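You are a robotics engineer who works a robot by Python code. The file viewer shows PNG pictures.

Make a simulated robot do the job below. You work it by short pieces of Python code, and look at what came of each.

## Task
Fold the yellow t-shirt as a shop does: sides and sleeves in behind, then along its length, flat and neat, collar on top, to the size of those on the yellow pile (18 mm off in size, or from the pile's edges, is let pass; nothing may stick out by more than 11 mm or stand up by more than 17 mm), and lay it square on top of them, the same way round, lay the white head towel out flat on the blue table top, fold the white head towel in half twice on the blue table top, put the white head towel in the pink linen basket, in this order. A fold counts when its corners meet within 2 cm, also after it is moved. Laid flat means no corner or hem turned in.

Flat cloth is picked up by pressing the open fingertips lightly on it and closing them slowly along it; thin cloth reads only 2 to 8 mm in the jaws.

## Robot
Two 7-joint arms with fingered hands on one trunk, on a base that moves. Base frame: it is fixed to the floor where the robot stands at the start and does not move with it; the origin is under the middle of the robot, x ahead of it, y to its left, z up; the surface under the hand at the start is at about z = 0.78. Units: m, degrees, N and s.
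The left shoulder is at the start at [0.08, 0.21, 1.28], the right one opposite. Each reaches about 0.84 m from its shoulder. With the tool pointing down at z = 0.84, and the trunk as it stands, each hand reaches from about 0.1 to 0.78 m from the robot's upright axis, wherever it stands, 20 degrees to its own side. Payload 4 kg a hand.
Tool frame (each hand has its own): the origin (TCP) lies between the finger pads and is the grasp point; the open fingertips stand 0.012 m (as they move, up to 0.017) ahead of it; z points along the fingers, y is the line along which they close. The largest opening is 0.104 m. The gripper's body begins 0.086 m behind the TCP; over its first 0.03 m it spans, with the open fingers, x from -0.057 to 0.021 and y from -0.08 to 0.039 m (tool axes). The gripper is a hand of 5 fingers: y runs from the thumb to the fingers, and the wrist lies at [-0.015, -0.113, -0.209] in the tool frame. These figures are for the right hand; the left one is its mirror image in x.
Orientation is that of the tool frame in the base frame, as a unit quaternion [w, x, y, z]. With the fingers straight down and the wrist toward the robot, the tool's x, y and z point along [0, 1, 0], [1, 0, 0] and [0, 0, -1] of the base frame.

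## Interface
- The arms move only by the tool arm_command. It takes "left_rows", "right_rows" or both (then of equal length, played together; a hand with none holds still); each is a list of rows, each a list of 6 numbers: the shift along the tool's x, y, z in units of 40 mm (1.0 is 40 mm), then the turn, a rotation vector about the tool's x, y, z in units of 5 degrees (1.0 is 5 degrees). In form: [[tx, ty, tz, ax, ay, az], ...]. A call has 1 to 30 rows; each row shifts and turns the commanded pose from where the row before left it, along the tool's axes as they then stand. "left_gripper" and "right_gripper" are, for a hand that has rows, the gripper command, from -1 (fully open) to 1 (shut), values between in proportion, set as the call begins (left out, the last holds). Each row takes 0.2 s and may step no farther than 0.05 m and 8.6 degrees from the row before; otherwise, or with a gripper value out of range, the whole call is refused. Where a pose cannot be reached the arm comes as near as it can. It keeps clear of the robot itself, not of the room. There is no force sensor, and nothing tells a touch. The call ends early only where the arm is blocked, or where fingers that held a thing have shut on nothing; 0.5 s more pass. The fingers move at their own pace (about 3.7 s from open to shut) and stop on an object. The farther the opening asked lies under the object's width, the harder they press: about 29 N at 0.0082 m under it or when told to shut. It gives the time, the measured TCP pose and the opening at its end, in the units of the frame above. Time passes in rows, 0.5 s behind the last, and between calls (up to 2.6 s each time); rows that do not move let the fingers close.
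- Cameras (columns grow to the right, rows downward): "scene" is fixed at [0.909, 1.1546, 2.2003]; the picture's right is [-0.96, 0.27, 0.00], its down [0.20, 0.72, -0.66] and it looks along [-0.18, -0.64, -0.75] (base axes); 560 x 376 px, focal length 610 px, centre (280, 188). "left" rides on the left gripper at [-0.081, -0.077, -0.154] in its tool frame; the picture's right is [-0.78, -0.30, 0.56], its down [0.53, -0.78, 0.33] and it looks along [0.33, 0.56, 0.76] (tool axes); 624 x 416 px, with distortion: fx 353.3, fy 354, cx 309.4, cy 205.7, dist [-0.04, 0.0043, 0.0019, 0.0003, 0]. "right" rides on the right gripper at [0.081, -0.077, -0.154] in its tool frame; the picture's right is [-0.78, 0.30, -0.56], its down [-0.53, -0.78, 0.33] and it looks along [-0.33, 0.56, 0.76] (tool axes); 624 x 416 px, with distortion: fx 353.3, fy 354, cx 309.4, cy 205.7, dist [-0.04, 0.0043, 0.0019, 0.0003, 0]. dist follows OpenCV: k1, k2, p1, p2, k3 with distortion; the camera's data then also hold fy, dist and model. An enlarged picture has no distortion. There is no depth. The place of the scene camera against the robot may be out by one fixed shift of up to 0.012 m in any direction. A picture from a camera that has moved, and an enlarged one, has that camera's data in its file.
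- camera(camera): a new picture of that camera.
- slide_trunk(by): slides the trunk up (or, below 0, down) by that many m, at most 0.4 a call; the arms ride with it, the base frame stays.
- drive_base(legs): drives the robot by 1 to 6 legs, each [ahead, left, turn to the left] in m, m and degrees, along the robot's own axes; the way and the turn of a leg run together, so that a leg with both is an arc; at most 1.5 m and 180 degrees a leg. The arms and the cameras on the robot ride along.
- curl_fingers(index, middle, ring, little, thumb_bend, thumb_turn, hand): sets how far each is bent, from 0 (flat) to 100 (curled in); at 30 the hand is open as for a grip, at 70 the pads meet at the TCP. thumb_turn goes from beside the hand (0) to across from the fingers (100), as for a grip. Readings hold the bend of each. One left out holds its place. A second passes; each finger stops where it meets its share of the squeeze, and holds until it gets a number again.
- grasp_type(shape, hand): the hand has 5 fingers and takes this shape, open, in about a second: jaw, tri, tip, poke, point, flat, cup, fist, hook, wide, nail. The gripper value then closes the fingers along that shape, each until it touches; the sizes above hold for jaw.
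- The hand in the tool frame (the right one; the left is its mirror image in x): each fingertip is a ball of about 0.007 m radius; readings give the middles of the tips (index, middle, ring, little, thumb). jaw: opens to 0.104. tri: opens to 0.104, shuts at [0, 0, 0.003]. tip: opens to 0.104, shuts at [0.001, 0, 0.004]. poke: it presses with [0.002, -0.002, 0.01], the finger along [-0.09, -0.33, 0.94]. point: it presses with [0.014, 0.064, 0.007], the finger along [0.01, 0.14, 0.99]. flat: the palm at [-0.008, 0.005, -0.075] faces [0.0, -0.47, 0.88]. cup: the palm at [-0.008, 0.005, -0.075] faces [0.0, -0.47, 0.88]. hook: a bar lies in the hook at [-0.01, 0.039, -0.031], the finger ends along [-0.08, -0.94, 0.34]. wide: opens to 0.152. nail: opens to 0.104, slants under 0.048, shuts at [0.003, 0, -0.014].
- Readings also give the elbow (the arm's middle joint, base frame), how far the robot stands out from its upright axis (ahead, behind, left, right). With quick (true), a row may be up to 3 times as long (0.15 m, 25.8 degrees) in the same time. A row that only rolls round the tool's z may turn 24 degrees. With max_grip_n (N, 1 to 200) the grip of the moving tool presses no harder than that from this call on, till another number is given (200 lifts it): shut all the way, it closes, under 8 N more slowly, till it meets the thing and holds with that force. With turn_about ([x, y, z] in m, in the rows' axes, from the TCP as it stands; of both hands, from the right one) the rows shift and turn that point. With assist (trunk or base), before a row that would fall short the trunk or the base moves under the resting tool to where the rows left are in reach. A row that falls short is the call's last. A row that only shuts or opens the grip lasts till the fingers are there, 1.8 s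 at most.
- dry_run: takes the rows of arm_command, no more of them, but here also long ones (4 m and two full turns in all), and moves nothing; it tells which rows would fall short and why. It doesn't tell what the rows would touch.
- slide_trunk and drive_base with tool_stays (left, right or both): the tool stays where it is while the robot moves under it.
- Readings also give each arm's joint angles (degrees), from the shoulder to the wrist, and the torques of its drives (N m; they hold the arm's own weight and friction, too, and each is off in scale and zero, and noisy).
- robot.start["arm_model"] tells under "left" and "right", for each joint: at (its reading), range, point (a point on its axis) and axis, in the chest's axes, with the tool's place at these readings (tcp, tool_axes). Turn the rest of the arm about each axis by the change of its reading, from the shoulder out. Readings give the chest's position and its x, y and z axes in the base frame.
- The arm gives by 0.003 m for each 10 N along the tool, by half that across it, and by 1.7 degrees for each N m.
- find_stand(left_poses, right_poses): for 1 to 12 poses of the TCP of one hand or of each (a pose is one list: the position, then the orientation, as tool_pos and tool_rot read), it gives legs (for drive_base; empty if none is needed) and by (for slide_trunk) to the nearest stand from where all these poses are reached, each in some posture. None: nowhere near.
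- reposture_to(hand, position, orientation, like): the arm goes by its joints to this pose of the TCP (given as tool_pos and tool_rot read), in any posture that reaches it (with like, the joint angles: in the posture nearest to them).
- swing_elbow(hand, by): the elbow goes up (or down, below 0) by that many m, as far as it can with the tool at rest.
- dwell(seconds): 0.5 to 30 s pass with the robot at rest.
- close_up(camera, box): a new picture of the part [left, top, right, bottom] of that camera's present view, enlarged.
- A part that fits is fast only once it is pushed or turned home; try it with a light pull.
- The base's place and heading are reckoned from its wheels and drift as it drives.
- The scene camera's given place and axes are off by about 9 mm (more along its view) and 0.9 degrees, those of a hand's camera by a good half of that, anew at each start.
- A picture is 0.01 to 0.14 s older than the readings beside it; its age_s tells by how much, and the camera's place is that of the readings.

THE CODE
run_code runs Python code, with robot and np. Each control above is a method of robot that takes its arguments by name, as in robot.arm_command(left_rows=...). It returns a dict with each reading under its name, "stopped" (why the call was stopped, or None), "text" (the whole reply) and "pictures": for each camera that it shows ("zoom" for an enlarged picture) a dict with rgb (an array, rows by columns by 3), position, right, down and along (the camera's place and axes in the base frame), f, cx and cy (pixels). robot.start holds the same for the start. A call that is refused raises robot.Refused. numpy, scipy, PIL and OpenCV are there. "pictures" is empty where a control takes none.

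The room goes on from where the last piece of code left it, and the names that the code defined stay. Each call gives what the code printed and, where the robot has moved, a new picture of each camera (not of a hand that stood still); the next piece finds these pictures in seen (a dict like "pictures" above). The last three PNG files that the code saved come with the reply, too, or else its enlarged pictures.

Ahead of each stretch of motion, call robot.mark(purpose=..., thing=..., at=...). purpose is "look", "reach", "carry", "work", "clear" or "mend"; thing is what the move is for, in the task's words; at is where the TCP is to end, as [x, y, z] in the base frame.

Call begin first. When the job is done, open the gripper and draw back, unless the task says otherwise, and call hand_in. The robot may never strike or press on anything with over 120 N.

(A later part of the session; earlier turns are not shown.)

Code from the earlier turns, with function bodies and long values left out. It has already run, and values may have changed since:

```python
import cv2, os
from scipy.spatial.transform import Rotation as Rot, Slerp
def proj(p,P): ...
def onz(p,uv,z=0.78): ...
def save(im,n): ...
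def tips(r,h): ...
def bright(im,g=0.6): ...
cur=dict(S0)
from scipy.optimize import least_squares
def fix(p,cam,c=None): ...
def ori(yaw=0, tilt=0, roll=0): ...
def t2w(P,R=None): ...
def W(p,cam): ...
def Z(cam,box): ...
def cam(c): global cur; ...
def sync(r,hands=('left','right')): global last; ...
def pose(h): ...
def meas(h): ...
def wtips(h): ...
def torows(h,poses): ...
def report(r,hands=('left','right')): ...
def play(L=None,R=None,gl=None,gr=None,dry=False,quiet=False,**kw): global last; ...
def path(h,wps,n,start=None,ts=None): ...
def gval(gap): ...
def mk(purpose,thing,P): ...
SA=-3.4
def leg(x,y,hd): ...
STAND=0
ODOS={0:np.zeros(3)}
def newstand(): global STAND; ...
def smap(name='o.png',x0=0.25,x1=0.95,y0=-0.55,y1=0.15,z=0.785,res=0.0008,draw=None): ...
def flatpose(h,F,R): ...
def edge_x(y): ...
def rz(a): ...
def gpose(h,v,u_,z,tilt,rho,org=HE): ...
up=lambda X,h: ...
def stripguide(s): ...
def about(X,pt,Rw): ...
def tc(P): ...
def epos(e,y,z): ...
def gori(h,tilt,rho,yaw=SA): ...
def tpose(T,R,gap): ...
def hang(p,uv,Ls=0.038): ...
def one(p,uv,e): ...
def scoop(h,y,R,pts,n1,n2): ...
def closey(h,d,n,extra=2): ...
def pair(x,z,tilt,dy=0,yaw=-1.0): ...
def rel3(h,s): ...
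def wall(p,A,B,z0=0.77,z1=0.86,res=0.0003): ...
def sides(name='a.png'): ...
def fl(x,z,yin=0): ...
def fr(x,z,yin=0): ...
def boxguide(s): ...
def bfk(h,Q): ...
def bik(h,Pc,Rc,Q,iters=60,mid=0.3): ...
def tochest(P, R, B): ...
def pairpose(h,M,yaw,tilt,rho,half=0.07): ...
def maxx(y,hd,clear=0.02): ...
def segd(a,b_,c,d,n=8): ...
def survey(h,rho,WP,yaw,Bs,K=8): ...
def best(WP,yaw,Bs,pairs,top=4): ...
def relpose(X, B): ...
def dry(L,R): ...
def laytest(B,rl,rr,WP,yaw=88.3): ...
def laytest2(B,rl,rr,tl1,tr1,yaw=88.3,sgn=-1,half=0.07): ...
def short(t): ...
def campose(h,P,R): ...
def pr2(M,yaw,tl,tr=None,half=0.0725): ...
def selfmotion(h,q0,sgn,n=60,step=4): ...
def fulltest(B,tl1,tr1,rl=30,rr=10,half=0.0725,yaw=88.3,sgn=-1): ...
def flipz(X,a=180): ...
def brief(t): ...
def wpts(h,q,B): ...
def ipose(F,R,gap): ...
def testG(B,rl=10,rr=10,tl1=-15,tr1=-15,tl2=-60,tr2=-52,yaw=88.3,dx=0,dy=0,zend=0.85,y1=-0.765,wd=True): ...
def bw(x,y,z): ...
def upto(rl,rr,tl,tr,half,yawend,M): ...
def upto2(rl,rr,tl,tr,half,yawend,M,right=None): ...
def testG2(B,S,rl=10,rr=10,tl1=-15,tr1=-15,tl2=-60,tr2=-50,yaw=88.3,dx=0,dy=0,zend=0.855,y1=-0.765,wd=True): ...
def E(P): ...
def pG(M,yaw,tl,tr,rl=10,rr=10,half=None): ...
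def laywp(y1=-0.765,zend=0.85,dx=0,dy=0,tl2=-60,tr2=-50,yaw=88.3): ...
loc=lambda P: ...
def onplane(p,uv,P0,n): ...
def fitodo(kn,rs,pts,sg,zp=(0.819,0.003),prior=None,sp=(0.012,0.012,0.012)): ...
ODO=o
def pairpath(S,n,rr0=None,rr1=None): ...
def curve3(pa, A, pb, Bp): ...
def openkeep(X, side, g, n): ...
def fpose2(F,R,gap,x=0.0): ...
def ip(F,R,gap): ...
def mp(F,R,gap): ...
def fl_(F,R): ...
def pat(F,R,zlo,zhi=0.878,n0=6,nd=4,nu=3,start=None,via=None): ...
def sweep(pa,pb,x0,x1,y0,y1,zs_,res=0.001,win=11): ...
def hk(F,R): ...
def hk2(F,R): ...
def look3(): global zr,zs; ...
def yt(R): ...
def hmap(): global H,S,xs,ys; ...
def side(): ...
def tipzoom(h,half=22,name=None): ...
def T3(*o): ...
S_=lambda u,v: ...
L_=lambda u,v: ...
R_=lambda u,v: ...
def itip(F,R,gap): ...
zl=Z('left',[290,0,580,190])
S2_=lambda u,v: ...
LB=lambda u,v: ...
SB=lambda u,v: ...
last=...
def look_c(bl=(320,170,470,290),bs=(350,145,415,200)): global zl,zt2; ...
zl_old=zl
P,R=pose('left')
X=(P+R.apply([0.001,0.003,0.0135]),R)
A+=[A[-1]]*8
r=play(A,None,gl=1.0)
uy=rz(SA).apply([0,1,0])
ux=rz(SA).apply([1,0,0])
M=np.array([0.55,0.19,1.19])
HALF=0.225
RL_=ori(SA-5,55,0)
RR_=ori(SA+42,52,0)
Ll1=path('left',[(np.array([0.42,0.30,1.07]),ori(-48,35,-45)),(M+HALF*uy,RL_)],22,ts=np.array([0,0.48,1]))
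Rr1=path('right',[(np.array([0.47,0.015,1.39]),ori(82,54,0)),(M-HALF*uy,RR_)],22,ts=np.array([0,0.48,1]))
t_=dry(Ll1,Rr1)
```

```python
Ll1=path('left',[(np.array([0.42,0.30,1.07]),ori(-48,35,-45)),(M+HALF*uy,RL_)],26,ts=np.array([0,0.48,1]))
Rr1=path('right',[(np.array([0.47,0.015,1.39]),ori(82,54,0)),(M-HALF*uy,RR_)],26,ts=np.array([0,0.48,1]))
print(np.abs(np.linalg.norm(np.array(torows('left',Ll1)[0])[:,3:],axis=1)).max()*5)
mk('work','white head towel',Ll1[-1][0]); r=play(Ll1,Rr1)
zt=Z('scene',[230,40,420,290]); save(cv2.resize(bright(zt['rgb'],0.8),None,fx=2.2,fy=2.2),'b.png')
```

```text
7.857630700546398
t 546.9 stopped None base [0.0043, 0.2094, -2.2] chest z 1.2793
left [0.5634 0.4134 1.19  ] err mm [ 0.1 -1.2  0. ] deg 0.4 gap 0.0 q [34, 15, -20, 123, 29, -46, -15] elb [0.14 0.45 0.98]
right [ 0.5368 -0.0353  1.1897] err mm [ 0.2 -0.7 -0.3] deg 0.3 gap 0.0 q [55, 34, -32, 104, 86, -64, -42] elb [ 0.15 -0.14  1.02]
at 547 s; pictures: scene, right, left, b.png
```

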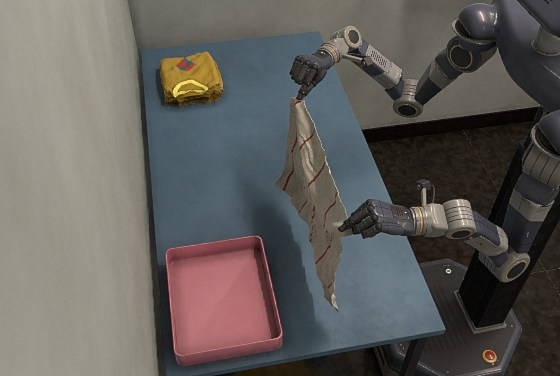

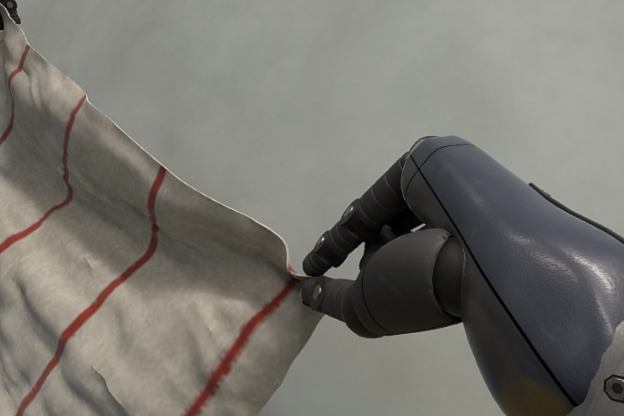

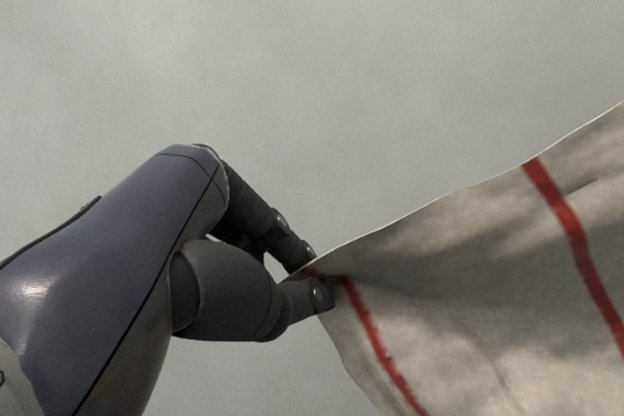

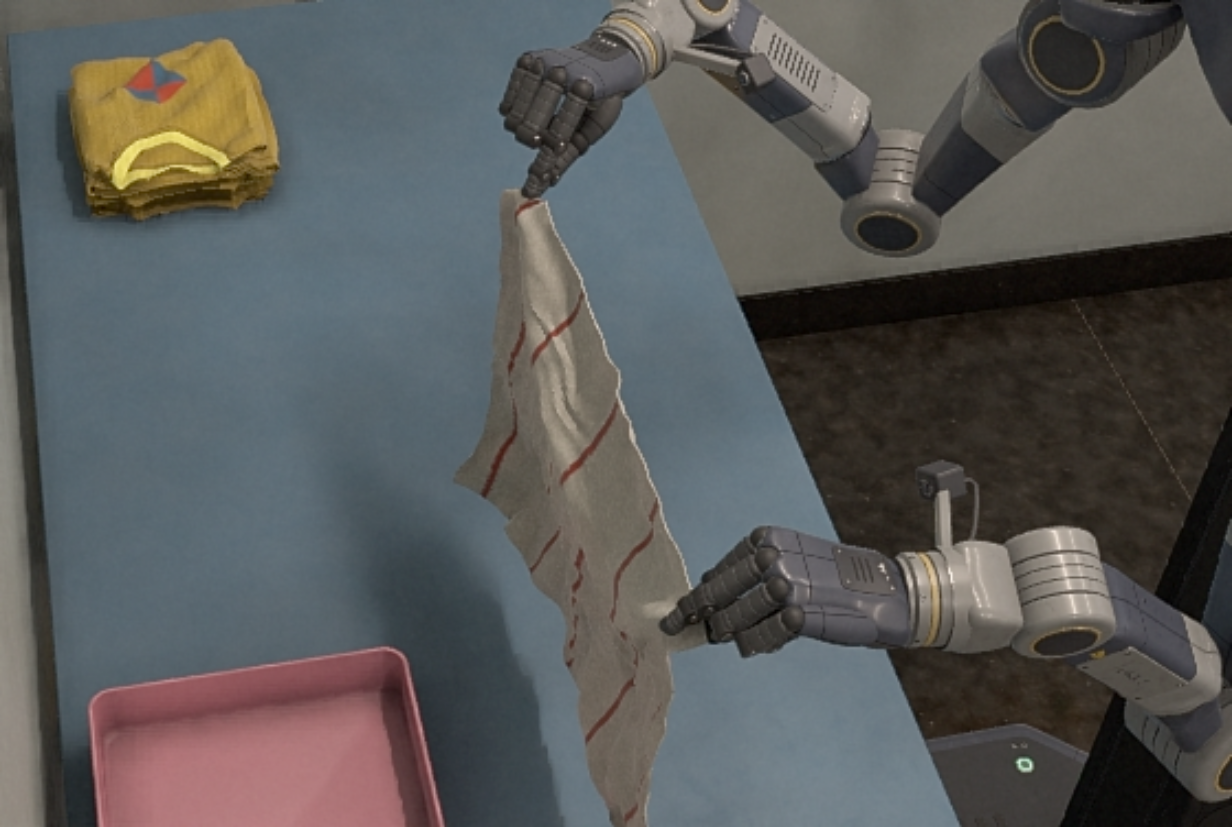

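```python
pr=cam('right'); pl=cam('left'); ps=cam('scene'); zt=Z('scene',[230,70,420,320])
save(cv2.resize(bright(zt['rgb'],0.8),None,fx=2.2,fy=2.2),'b.png'); save(cv2.resize(np.vstack([pr['rgb'],pl['rgb']]),None,fx=1.5,fy=1.5),'a.png')
```

```text
at 549 s; pictures: b.png, a.png
```

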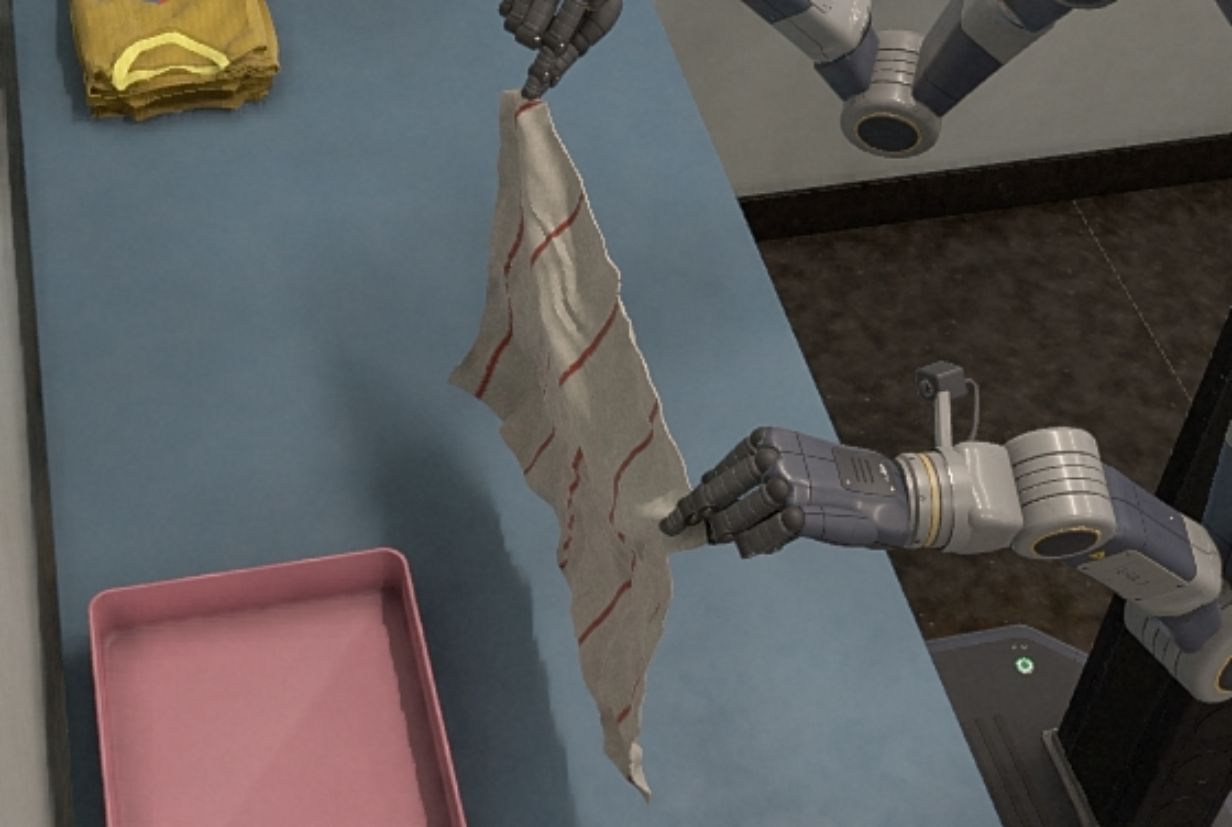

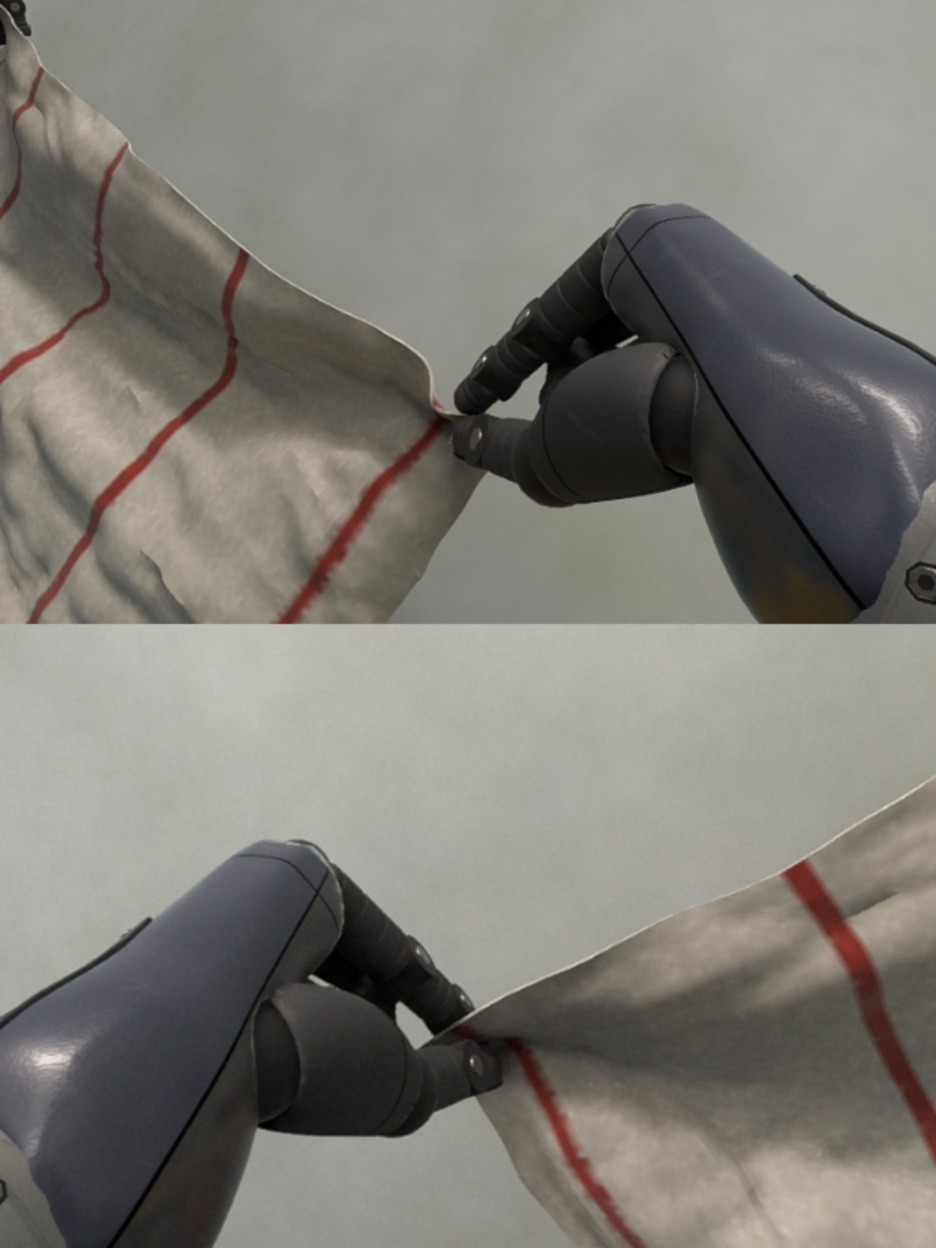

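```python
PR_=lambda u,v:(pr,(u/1.5,v/1.5)); PL_=lambda u,v:(pl,(u/1.5,v/1.5-416))
Hm=[T3(PR_(436,402),S_(540,102)),T3(PR_(247,251),S_(583,196)),T3(PR_(127,144),S_(618,300)),T3(PR_(42,69),S_(657,402),PL_(793,865))]
for h_ in Hm: print(h_)
pR=meas('right')[0]+meas('right')[1].apply([0,0,0.004]); pL=meas('left')[0]+meas('left')[1].apply([0,0,0.004]); print(pR,pL)
ch=np.array([pR]+[h_[0] for h_ in Hm]+[pL]); print(np.linalg.norm(np.diff(ch,axis=0),axis=1).round(4),np.linalg.norm(np.diff(ch,axis=0),axis=1).sum())
for uv,P0 in(((450,380),pR+[0.02,-0.02,0]),((648,802),pL+[0,0.02,0])): print(onplane(zt,np.array(uv)/2.2,P0,np.array([0,1.,0])).round(3))
```

```text
(array([ 0.5331, -0.0231,  1.1824]), array([0.2, 0.2]))
(array([0.5319, 0.0861, 1.1802]), array([1.3, 1.3]))
(array([0.5401, 0.1995, 1.1814]), array([1.1, 1.1]))
(array([0.5424, 0.3011, 1.1838]), array([1.1, 1.6, 1.6]))
[ 0.53927882 -0.03332313  1.18722511] [0.5666919  0.41292426 1.18772023]
[0.0129 0.1092 0.1137 0.1017 0.1145] 0.4519680139602603
[ 0.599 -0.053  0.844]
[0.57  0.433 0.884]
at 549 s; pictures: none, as the robot has not moved
```

```python
lg=leg(-0.06,-0.17,SA); print(lg)
mk('carry','white head towel',[0.48,0.02,1.19])
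r=robot.drive_base(legs=[lg]); sync(r); newstand(); report(r)
cam('scene'); rsl,i1=tipzoom('left',25); rsr,i2=tipzoom('right',25)
save(cv2.resize(np.vstack([i1,i2]),None,fx=1.6,fy=1.6),'a.png')
```

```text
[-0.04942648429058888, -0.3746004574745194, -1.5947612162692795]
t 551.9 stopped None base [-0.0644, -0.1629, -3.6] chest z 1.2793
left [0.503  0.0367 1.19  ] err mm [0. 0. 0.] deg 0.0 gap 0.0 q [34, 15, -20, 123, 29, -46, -14] elb [0.08 0.08 0.98]
right [ 0.4691 -0.4115  1.1895] err mm [0. 0. 0.] deg 0.0 gap 0.0 q [55, 34, -32, 104, 86, -64, -42] elb [ 0.08 -0.51  1.02]
left [[166.0, 208.0], [334.0, 153.0], [366.0, 176.0], [383.0, 192.0], [184.0, 237.0]] rad 20.3
right [[266.0, 122.0], [320.0, -7.0], [299.0, -36.0], [286.0, -53.0], [265.0, 131.0]] rad 16.6
at 552 s; pictures: scene, right, left, a.png
```

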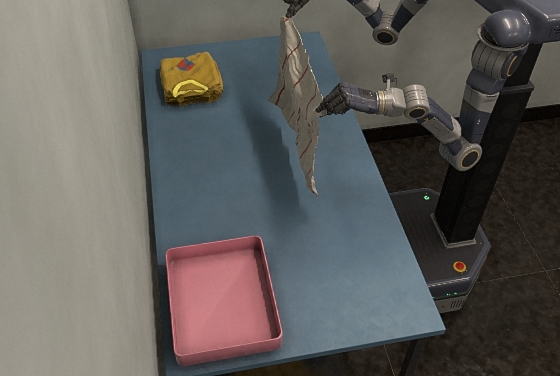

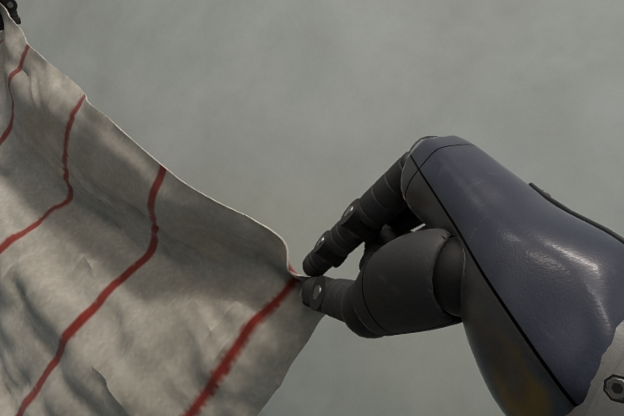

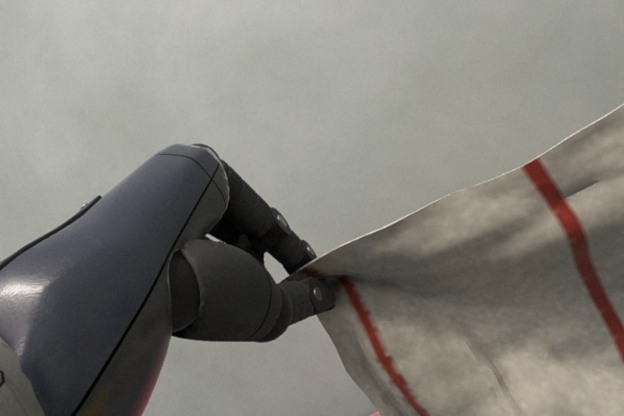

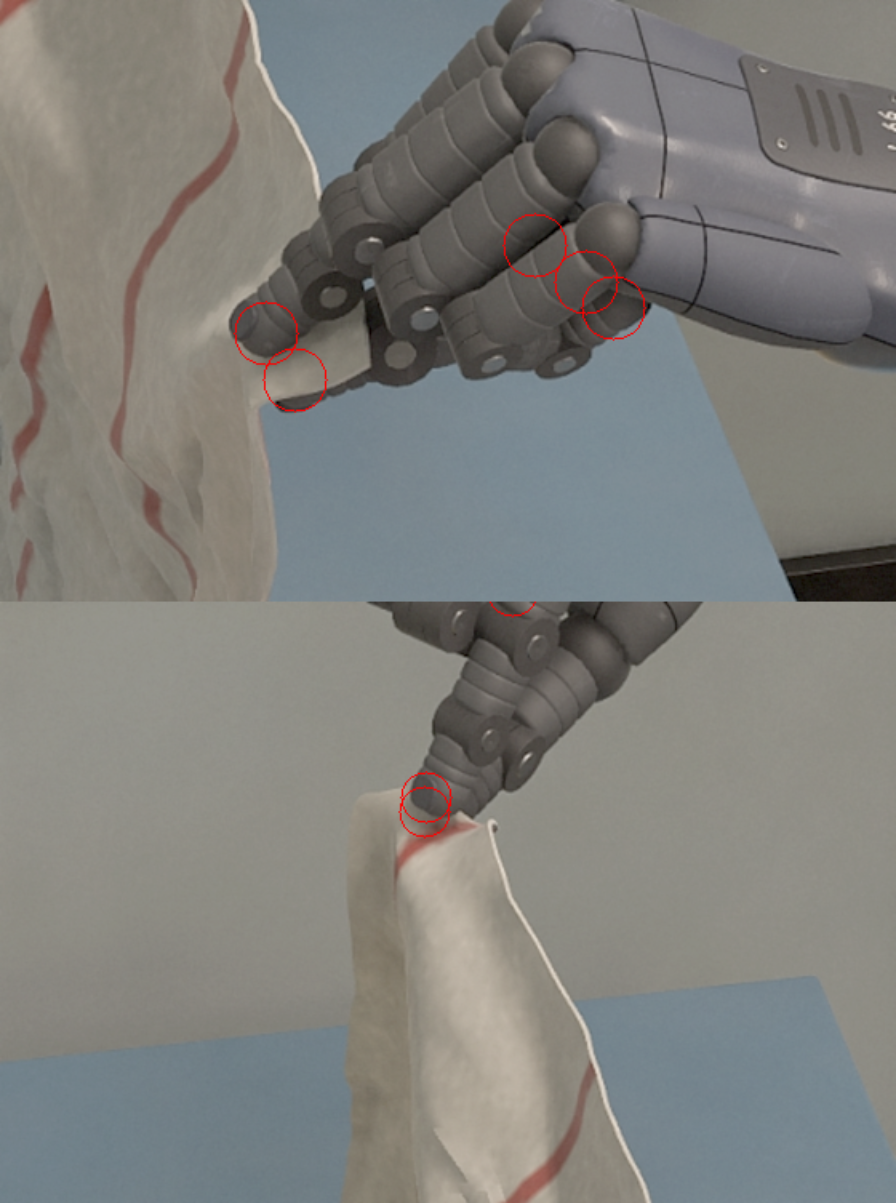

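```python
def fit2(obs,sp=(0.01,0.01,0.006)):
    prior=ODO.copy(); b0=last['robot x, y, heading']; c0=np.array([b0[0],b0[1],0])
    def res(x):
        Bm=Rot.from_euler('z',x[2]); T=np.array([x[0],x[1],0]); r=[]
        for Pt_,raw,uv in obs: r+=list((proj(fix(raw,'scene'),Bm.apply(Pt_)+T)-np.array(uv))/3)
        d=(Bm.apply(c0)+T)-(Rot.from_euler('z',prior[2]).apply(c0)+[prior[0],prior[1],0])
        return np.array(r+[d[0]/sp[0],d[1]/sp[1],(x[2]-prior[2])/sp[2]])
    s=least_squares(res,prior,x_scale=0.01); print(s.fun.round(1),(s.x*1000).round(1)); ODO[:]=s.x; ODOS[STAND]=s.x.copy()
fit2([(tips(last,'left')[0],rsl,(165,204)),(tips(last,'right')[0],rsr,(274,118))])
YC=-0.17
def TP(e,s,z): return np.array([edge_x(YC),YC,0])+e*ux+s*uy+np.array([0,0,z])   # table frame: e from front edge, s to the left
def TE(P): d=np.array(P)-np.array([edge_x(YC),YC,0]); return np.array([d@ux,d@uy,P[2]])
print(TE(pose('left')[0]),TE(pose('right')[0]),TE(t2w(np.array([*last['robot x, y, heading'][:2],0]))))
HALF=0.2285
def two(wps,n,ts=None,start=(None,None)):
    L=path('left',[(TP(e,HALF,z),ori(SA-5,t,0)) for e,z,t in wps],n,start=start[0],ts=ts)
    R=path('right',[(TP(e,-HALF,z),ori(SA+42,t,0)) for e,z,t in wps],n,start=start[1],ts=ts); return L,R
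L1_,R1_=two([(0.40,1.165,55),(0.51,1.135,55)],11,ts=np.array([0,0.55,1]))
L2_,R2_=two([(0.47,1.095,55),(0.30,0.93,53),(0.16,0.825,50),(0.085,0.803,48)],19,ts=np.array([0,0.11,0.53,0.85,1]),start=(L1_[-1],R1_[-1]))
print(dry(L1_+L2_,R1_+R2_)[:600])
```

```text
[ 0.4 -0.1 -0.5  0.1 -0.2  0.1 -1. ] [ 2.5 -6.7  0.8]
[0.25309615 0.21980994 1.19      ] [ 0.2430824  -0.22950413  1.1895    ] [-0.29784732 -0.01733116  0.        ]
every row is in reach
at 553 s; pictures: scene
```

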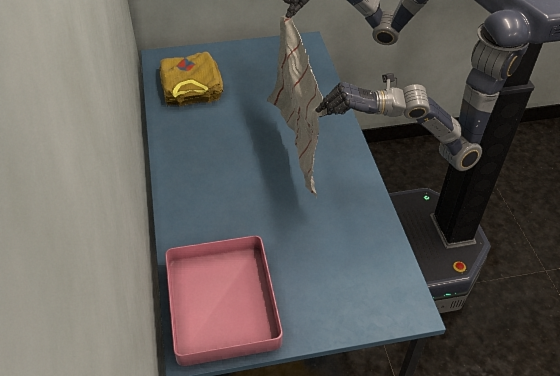

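```python
L1_,R1_=two([(0.40,1.175,55),(0.52,1.15,55)],11,ts=np.array([0,0.55,1]))
L2_,R2_=two([(0.465,1.098,55),(0.30,0.935,53),(0.16,0.83,50),(0.085,0.805,48)],19,ts=np.array([0,0.14,0.54,0.85,1]),start=(L1_[-1],R1_[-1]))
t_=dry(L1_+L2_,R1_+R2_); print(t_[:300])
if brief(t_)=='OK':
    mk('work','white head towel',L2_[-1][0]); r=play(L1_+L2_,R1_+R2_)
    smap('o.png',0.22,0.78,-0.52,0.14,z=0.782,res=0.0006);
```

```text
right hand would fall short: row 11 (row 11: joint 4 at its end (1 is at the shoulder); short by 0.004 m and 0.0 degrees; another posture of the arm reaches the last pose; with assist the robot looks for a place from which the rows are in reach)
at 553 s; pictures: scene
```

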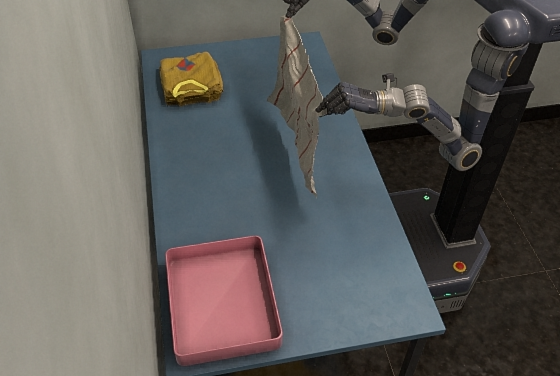

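```python
L1_,R1_=two([(0.39,1.17,55),(0.505,1.145,55)],11,ts=np.array([0,0.55,1]))
L2_,R2_=two([(0.455,1.098,55),(0.295,0.935,53),(0.16,0.83,50),(0.085,0.805,48)],19,ts=np.array([0,0.14,0.54,0.85,1]),start=(L1_[-1],R1_[-1]))
t_=dry(L1_+L2_,R1_+R2_); print(t_[:300])
if brief(t_)=='OK':
    mk('work','white head towel',L2_[-1][0]); r=play(L1_+L2_,R1_+R2_)
    smap('o.png',0.22,0.78,-0.52,0.14,z=0.782,res=0.0006);
```

```text
every row is in reach
t 560.0 stopped None base [-0.0644, -0.163, -3.6] chest z 1.2793
left [0.3341 0.0533 0.8052] err mm [-0.8  0.2  0.2] deg 0.3 gap 0.0 q [62, -28, -6, 81, 102, -63, -129] elb [-0.05 -0.09  1.02]
right [ 0.3071 -0.4022  0.8051] err mm [-0.8  0.9  0.1] deg 0.3 gap 0.0 q [58, -7, -6, 69, 83, -91, -118] elb [-0.02 -0.32  0.98]
at 560 s; pictures: scene, right, left, o.png
```

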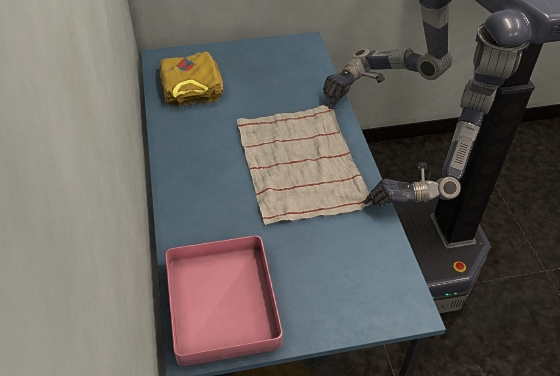

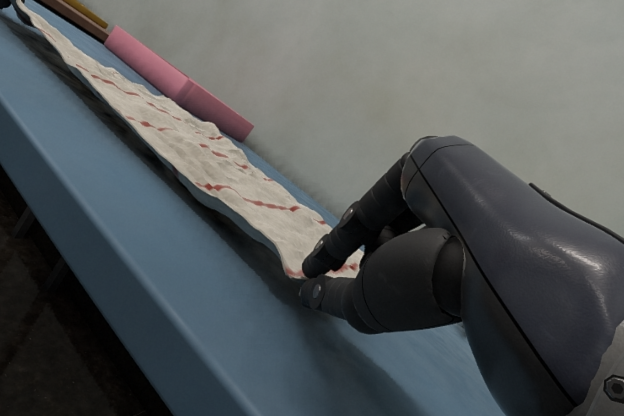

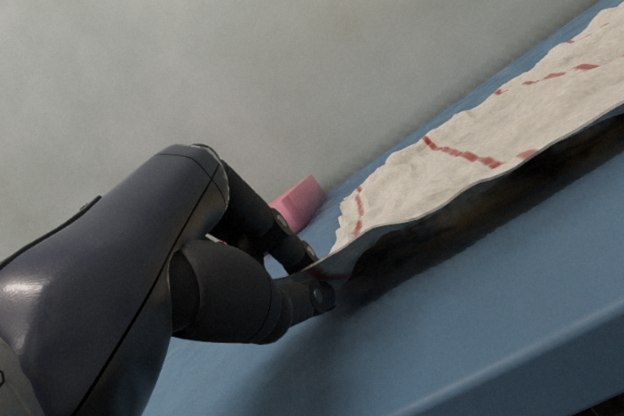

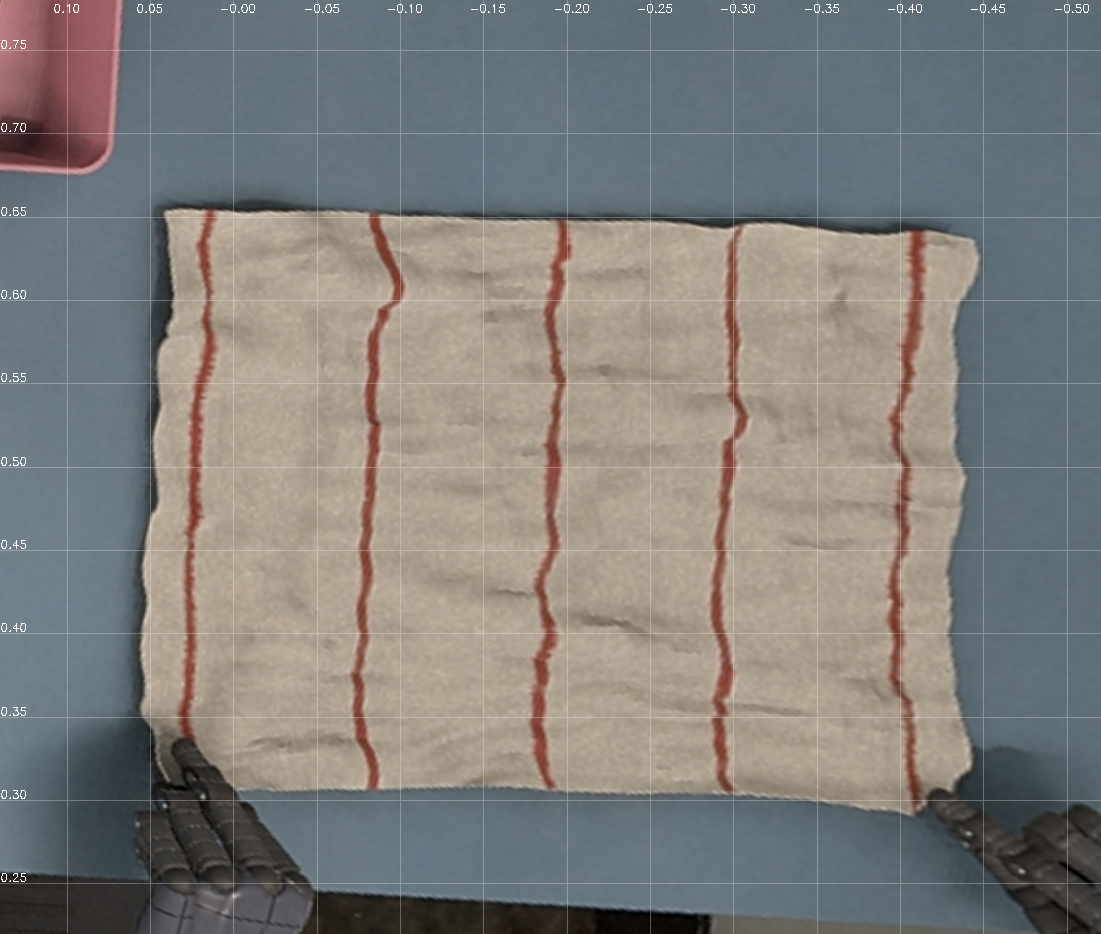

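```python
seqs={}
for h,sg in(('left',1),('right',-1)):
    P,R=pose(h); X=(P+[0,0,-0.002],R)
    a=openkeep(X,-1,0.022,5)
    d=(-0.85*ux+0.5*uy) if h=='left' else (-0.65*ux-0.76*uy)
    E_=a[-1][0]
    b_=path(h,[(E_+0.045*d,R),(E_+0.062*d+[0,0,0.025],R),(E_+0.05*d+[0,0,0.085],ori(SA+(0 if h=='left' else 28),36,0))],11,start=a[-1],ts=np.array([0,0.42,0.65,1]))
    seqs[h]=a+b_
t_=dry(seqs['left'],seqs['right']); print(t_[:300])
if brief(t_)=='OK':
    mk('clear','white head towel',seqs['left'][-1][0]); r=play(seqs['left'],seqs['right'],gl=gval(0.022),gr=gval(0.022))
    smap('o.png',0.22,0.78,-0.52,0.14,z=0.782,res=0.0006);
```

```text
every row is in reach
t 563.9 stopped None base [-0.0644, -0.163, -3.6] chest z 1.2791
left [0.3013 0.0799 0.8959] err mm [ 0.   0.4 -0.3] deg 0.2 gap 0.025 q [67, -40, -5, 114, 76, -60, -99] elb [-0.06 -0.14  1.06]
right [ 0.2785 -0.4341  0.8969] err mm [-0.4  0.5  0.7] deg 0.2 gap 0.0216 q [66, -21, -4, 106, 71, -88, -94] elb [-0.04 -0.26  1.01]
at 564 s; pictures: scene, right, left, o.png
```

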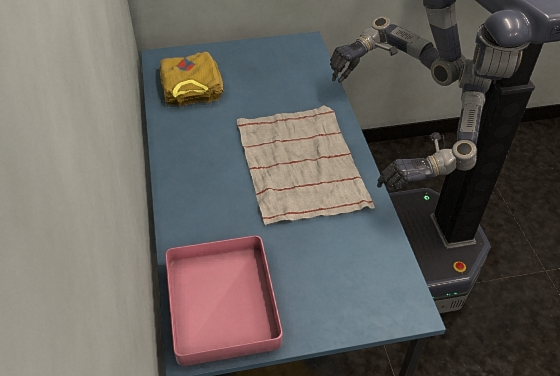

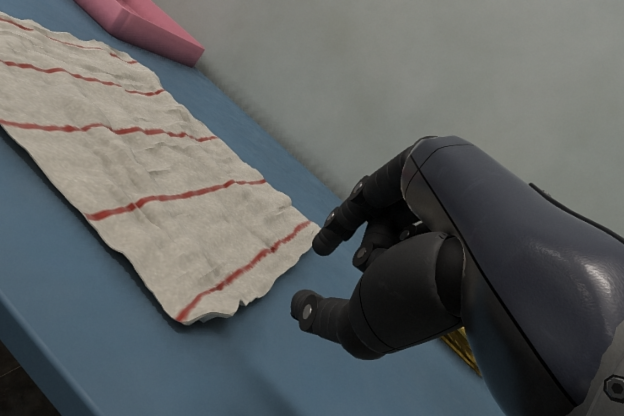

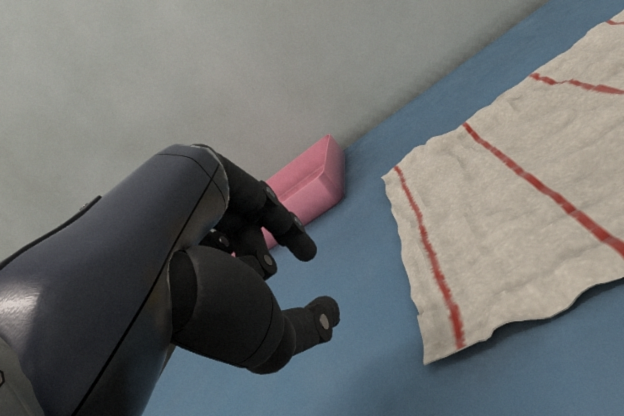

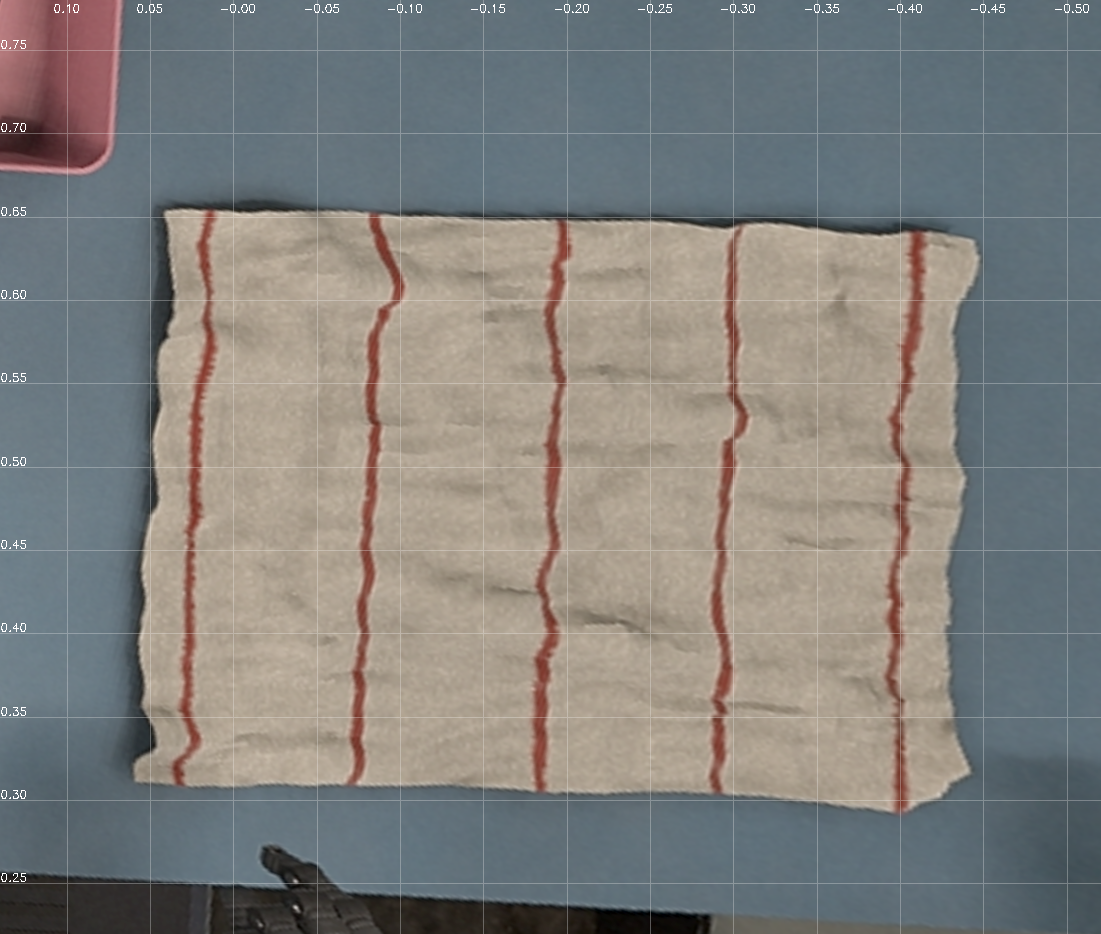

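```python
zr=Z('right',[150,255,280,345]); save(cv2.resize(bright(zr['rgb'],0.8),None,fx=2,fy=2,interpolation=cv2.INTER_CUBIC),'a.png')
u=proj(W(cur['scene'],'scene'),np.array([0.315,-0.415,0.785])); zs=Z('scene',[u[0]-20,u[1]-14,u[0]+20,u[1]+14]); save(cv2.resize(bright(zs['rgb'],0.8),None,fx=2,fy=2,interpolation=cv2.INTER_CUBIC),'b.png')
zl=Z('left',[390,280,520,380]); save(cv2.resize(bright(zl['rgb'],0.8),None,fx=1.4,fy=1.4,interpolation=cv2.INTER_CUBIC),'c.png'); print(zr['position'])
```

```text
[ 0.10316119 -0.42225305  0.97519769]
at 564 s; pictures: a.png, b.png, c.png
```

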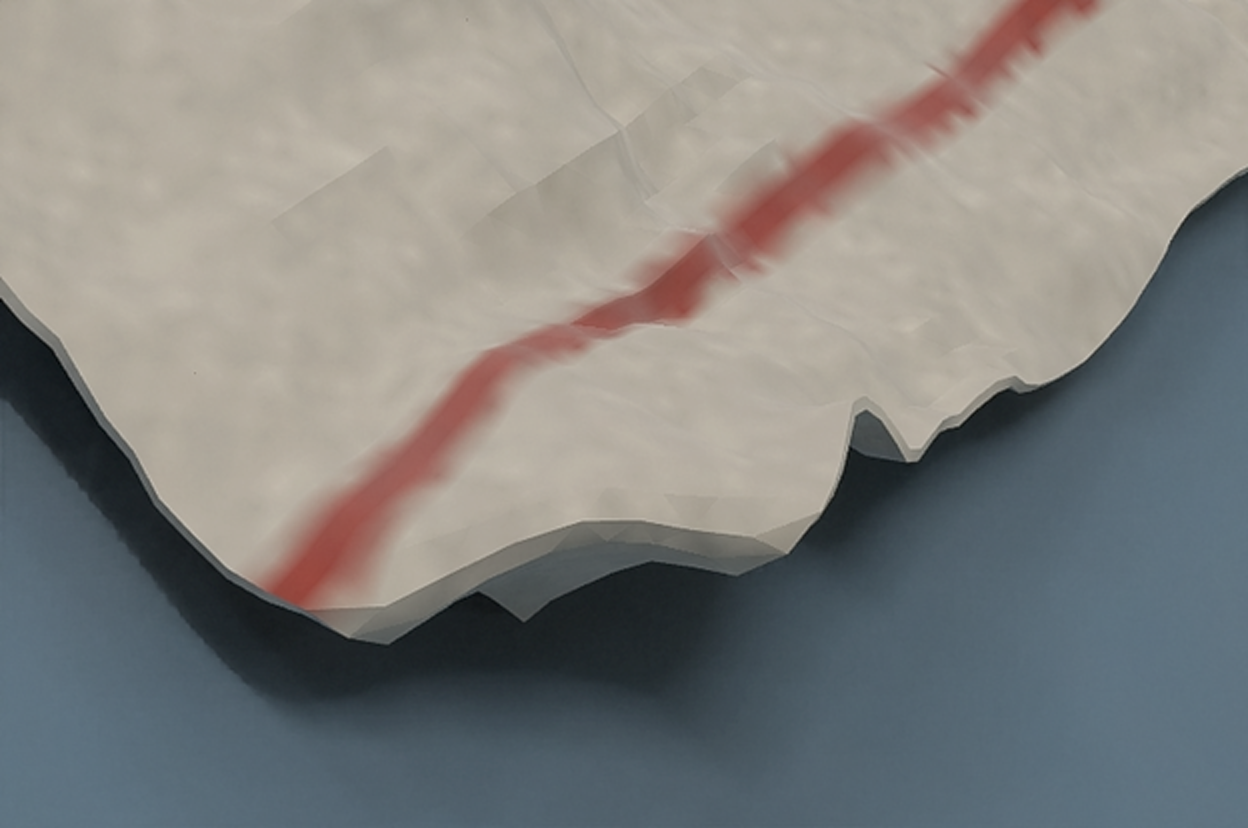

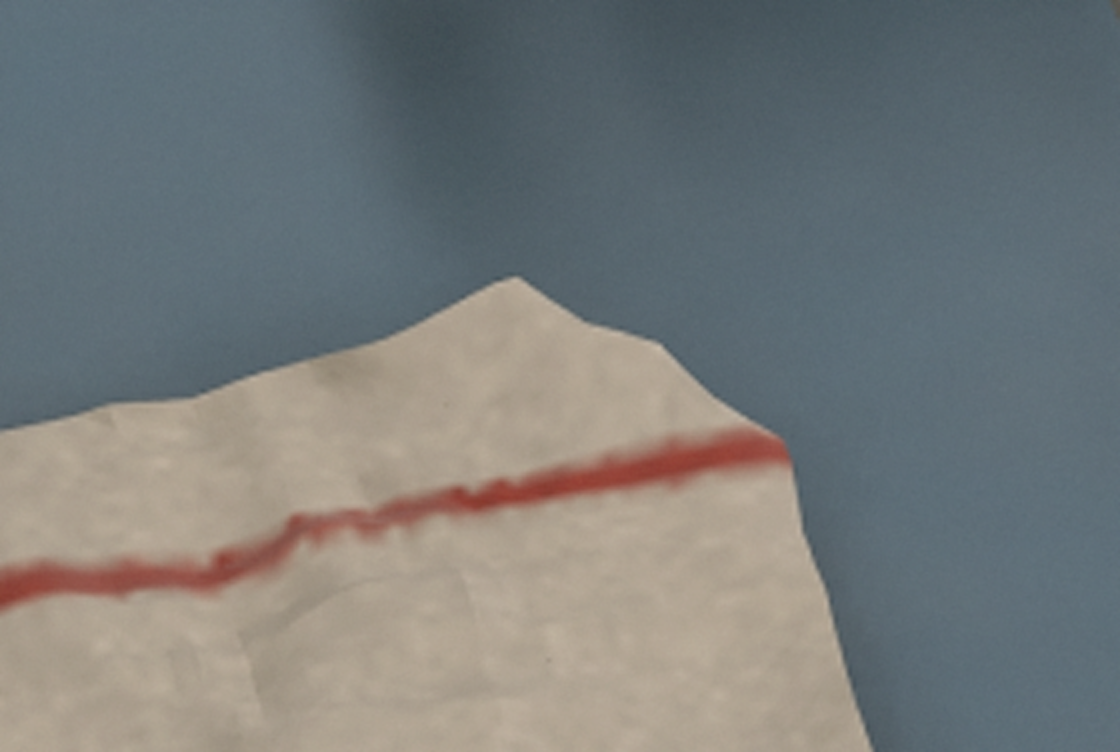

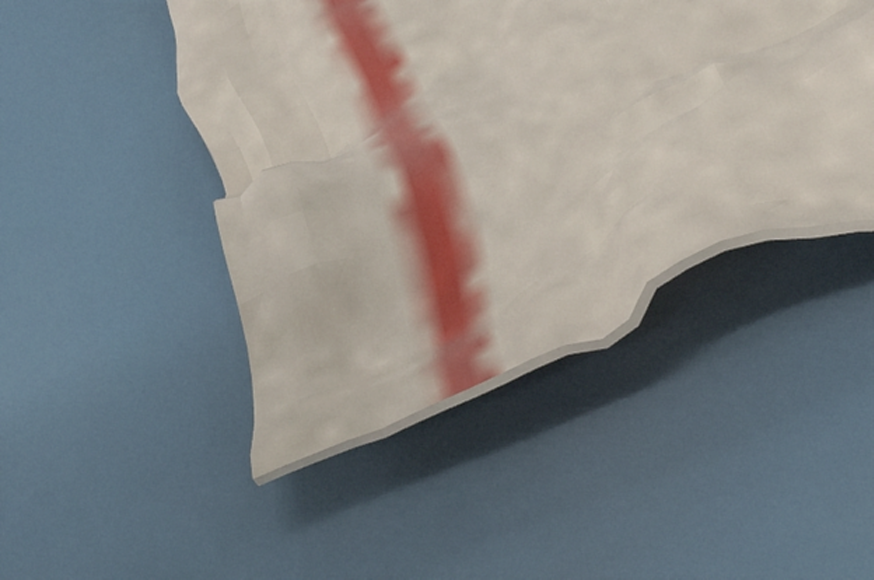

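```python
S3_=lambda u,v:(zs,(u/2,v/2))
print('stripe end',T3(R_(287,598),S3_(790,452)))
print('fold r',T3(R_(865,398),S3_(517,276)))
print('fold mid',T3(R_(610,520),S3_(657,343)))
print('tip',onz(zr,(525/2,621/2),0.780).round(4),'edge pt',onz(zr,(738/2,575/2),0.781).round(4))
pr=cam('right'); zr3=Z('right',[60,190,220,340]); u=proj(W(cur['scene'],'scene'),np.array([0.30,-0.35,0.785])); zs3=Z('scene',[u[0]-30,u[1]-20,u[0]+30,u[1]+20])
save(cv2.resize(bright(zr3['rgb'],0.7),None,fx=2,fy=2,interpolation=cv2.INTER_CUBIC),'a.png'); save(cv2.resize(bright(zs3['rgb'],0.8),None,fx=2,fy=2,interpolation=cv2.INTER_CUBIC),'b.png')
```

```text
stripe end (array([ 0.2956, -0.3881,  0.7909]), array([0.5, 0.5]))
fold r (array([ 0.3293, -0.4081,  0.8132]), array([2., 2.]))
fold mid (array([ 0.3111, -0.4009,  0.8029]), array([1.1, 1.1]))
tip [ 0.3239 -0.4004  0.78  ] edge pt [ 0.3453 -0.4104  0.781 ]
at 564 s; pictures: a.png, b.png
```

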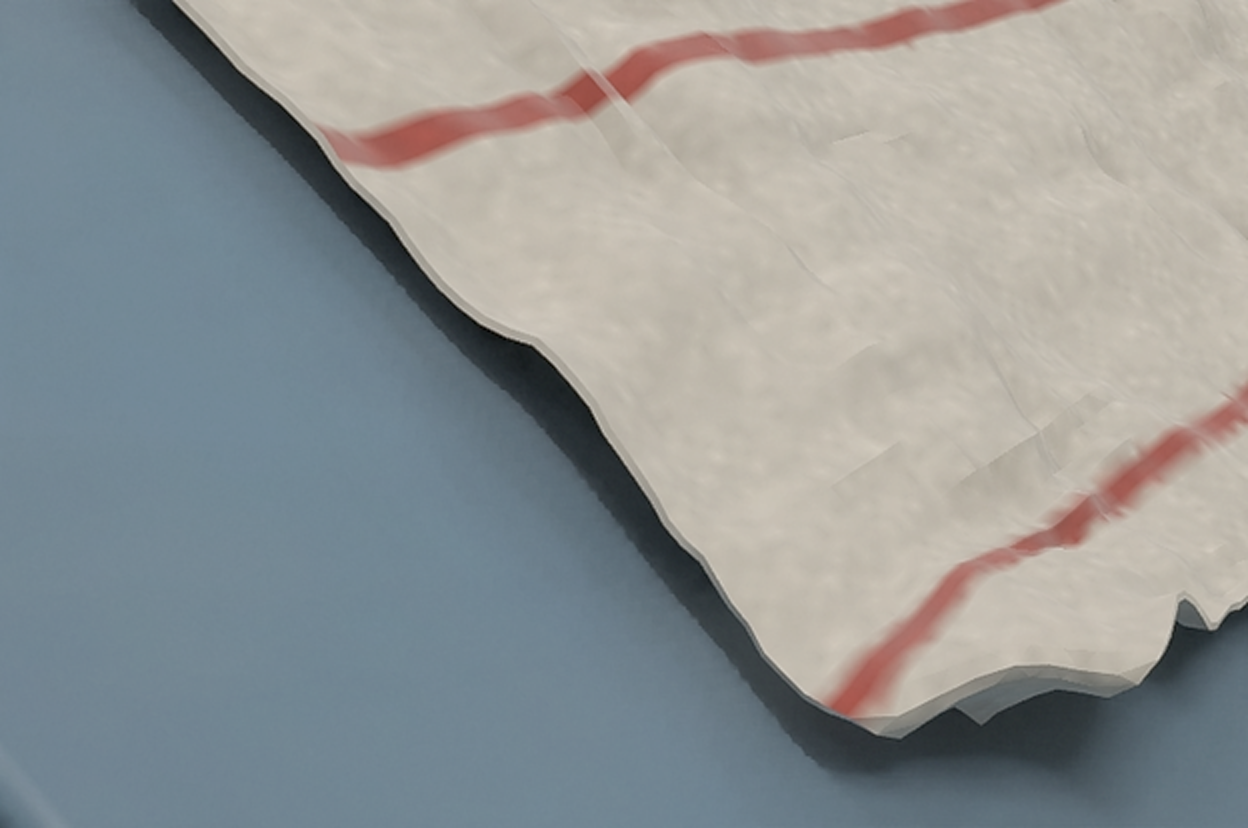

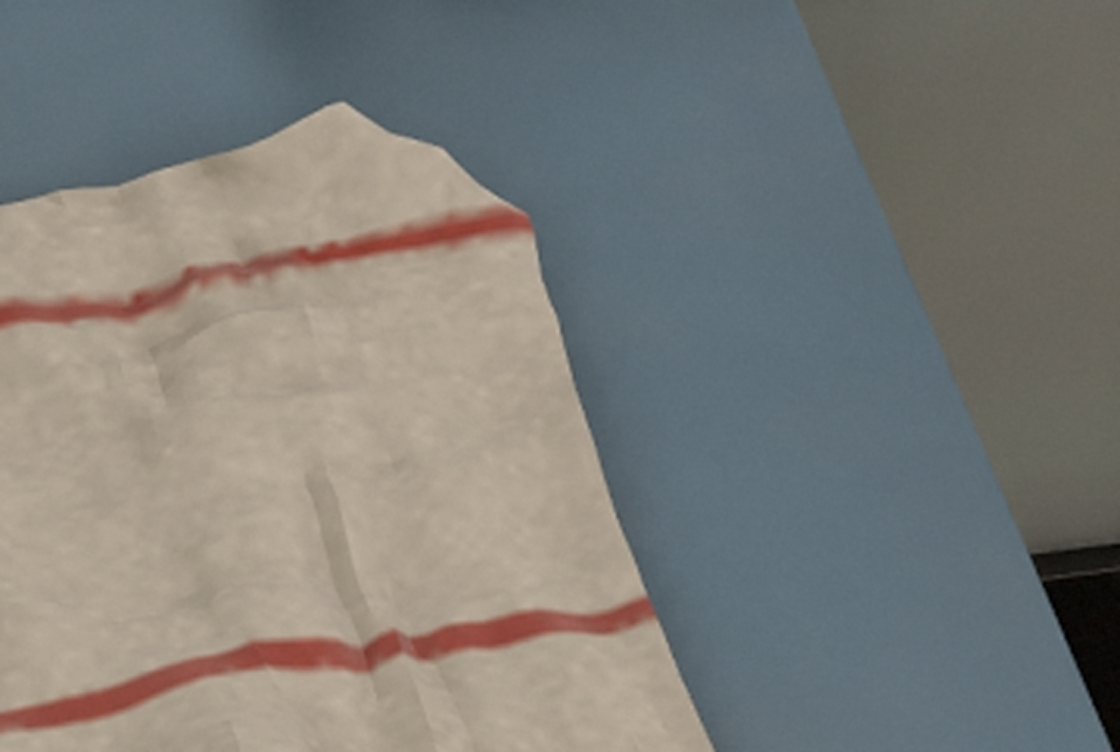

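```python
Rm=ori(62,35,0); G_=0.04; nout=np.array([-0.45,-0.89,0])
def th(T,R,gap): return (np.array(T)-R.apply([0,-(gap/2+0.008),0.0035]),R)
F0=np.array([0.3135,-0.403,0.803])
p0=F0+0.022*nout+[0,0,0.016]; p1=F0+0.005*nout+[0,0,0.005]; p2=F0-0.014*nout+[0,0,0.003]
A=path('right',[th(p0+[0,0,0.025]+0.01*nout,ori(50,35,0),G_),th(p0,Rm,G_)],8); A2=path('right',[th(p1,Rm,G_),th(p2,Rm,G_)],7,start=A[-1])
t_=dry(None,A+A2); print(t_[:300])
if brief(t_)=='OK':
    mk('mend','white head towel',A2[-1][0]); r=play(None,A+A2,gr=gval(G_)); print(wtips('right')[[0,4]].round(4),p2)
    zr=Z('right',[200,240,380,380]); save(cv2.resize(bright(zr['rgb'],0.7),None,fx=2,fy=2,interpolation=cv2.INTER_CUBIC),'a.png')
    u=proj(W(cur['scene'],'scene'),np.array([0.315,-0.405,0.785])); zs=Z('scene',[u[0]-20,u[1]-14,u[0]+20,u[1]+14]); save(bright(zs['rgb'],0.8),'b.png')
```

```text
every row is in reach
t 567.3 stopped None base [-0.0644, -0.163, -3.6] chest z 1.2791
right [ 0.3295 -0.3718  0.8255] err mm [-0.1  0.2  0.6] deg 0.1 gap 0.0383 q [50, 4, -16, 73, 72, -94, -105] elb [ 0.   -0.38  0.98]
[[ 0.3411 -0.3505  0.8372]
 [ 0.3191 -0.3903  0.8072]] [ 0.3198  -0.39054  0.806  ]
at 567 s; pictures: scene, right, a.png, b.png
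```

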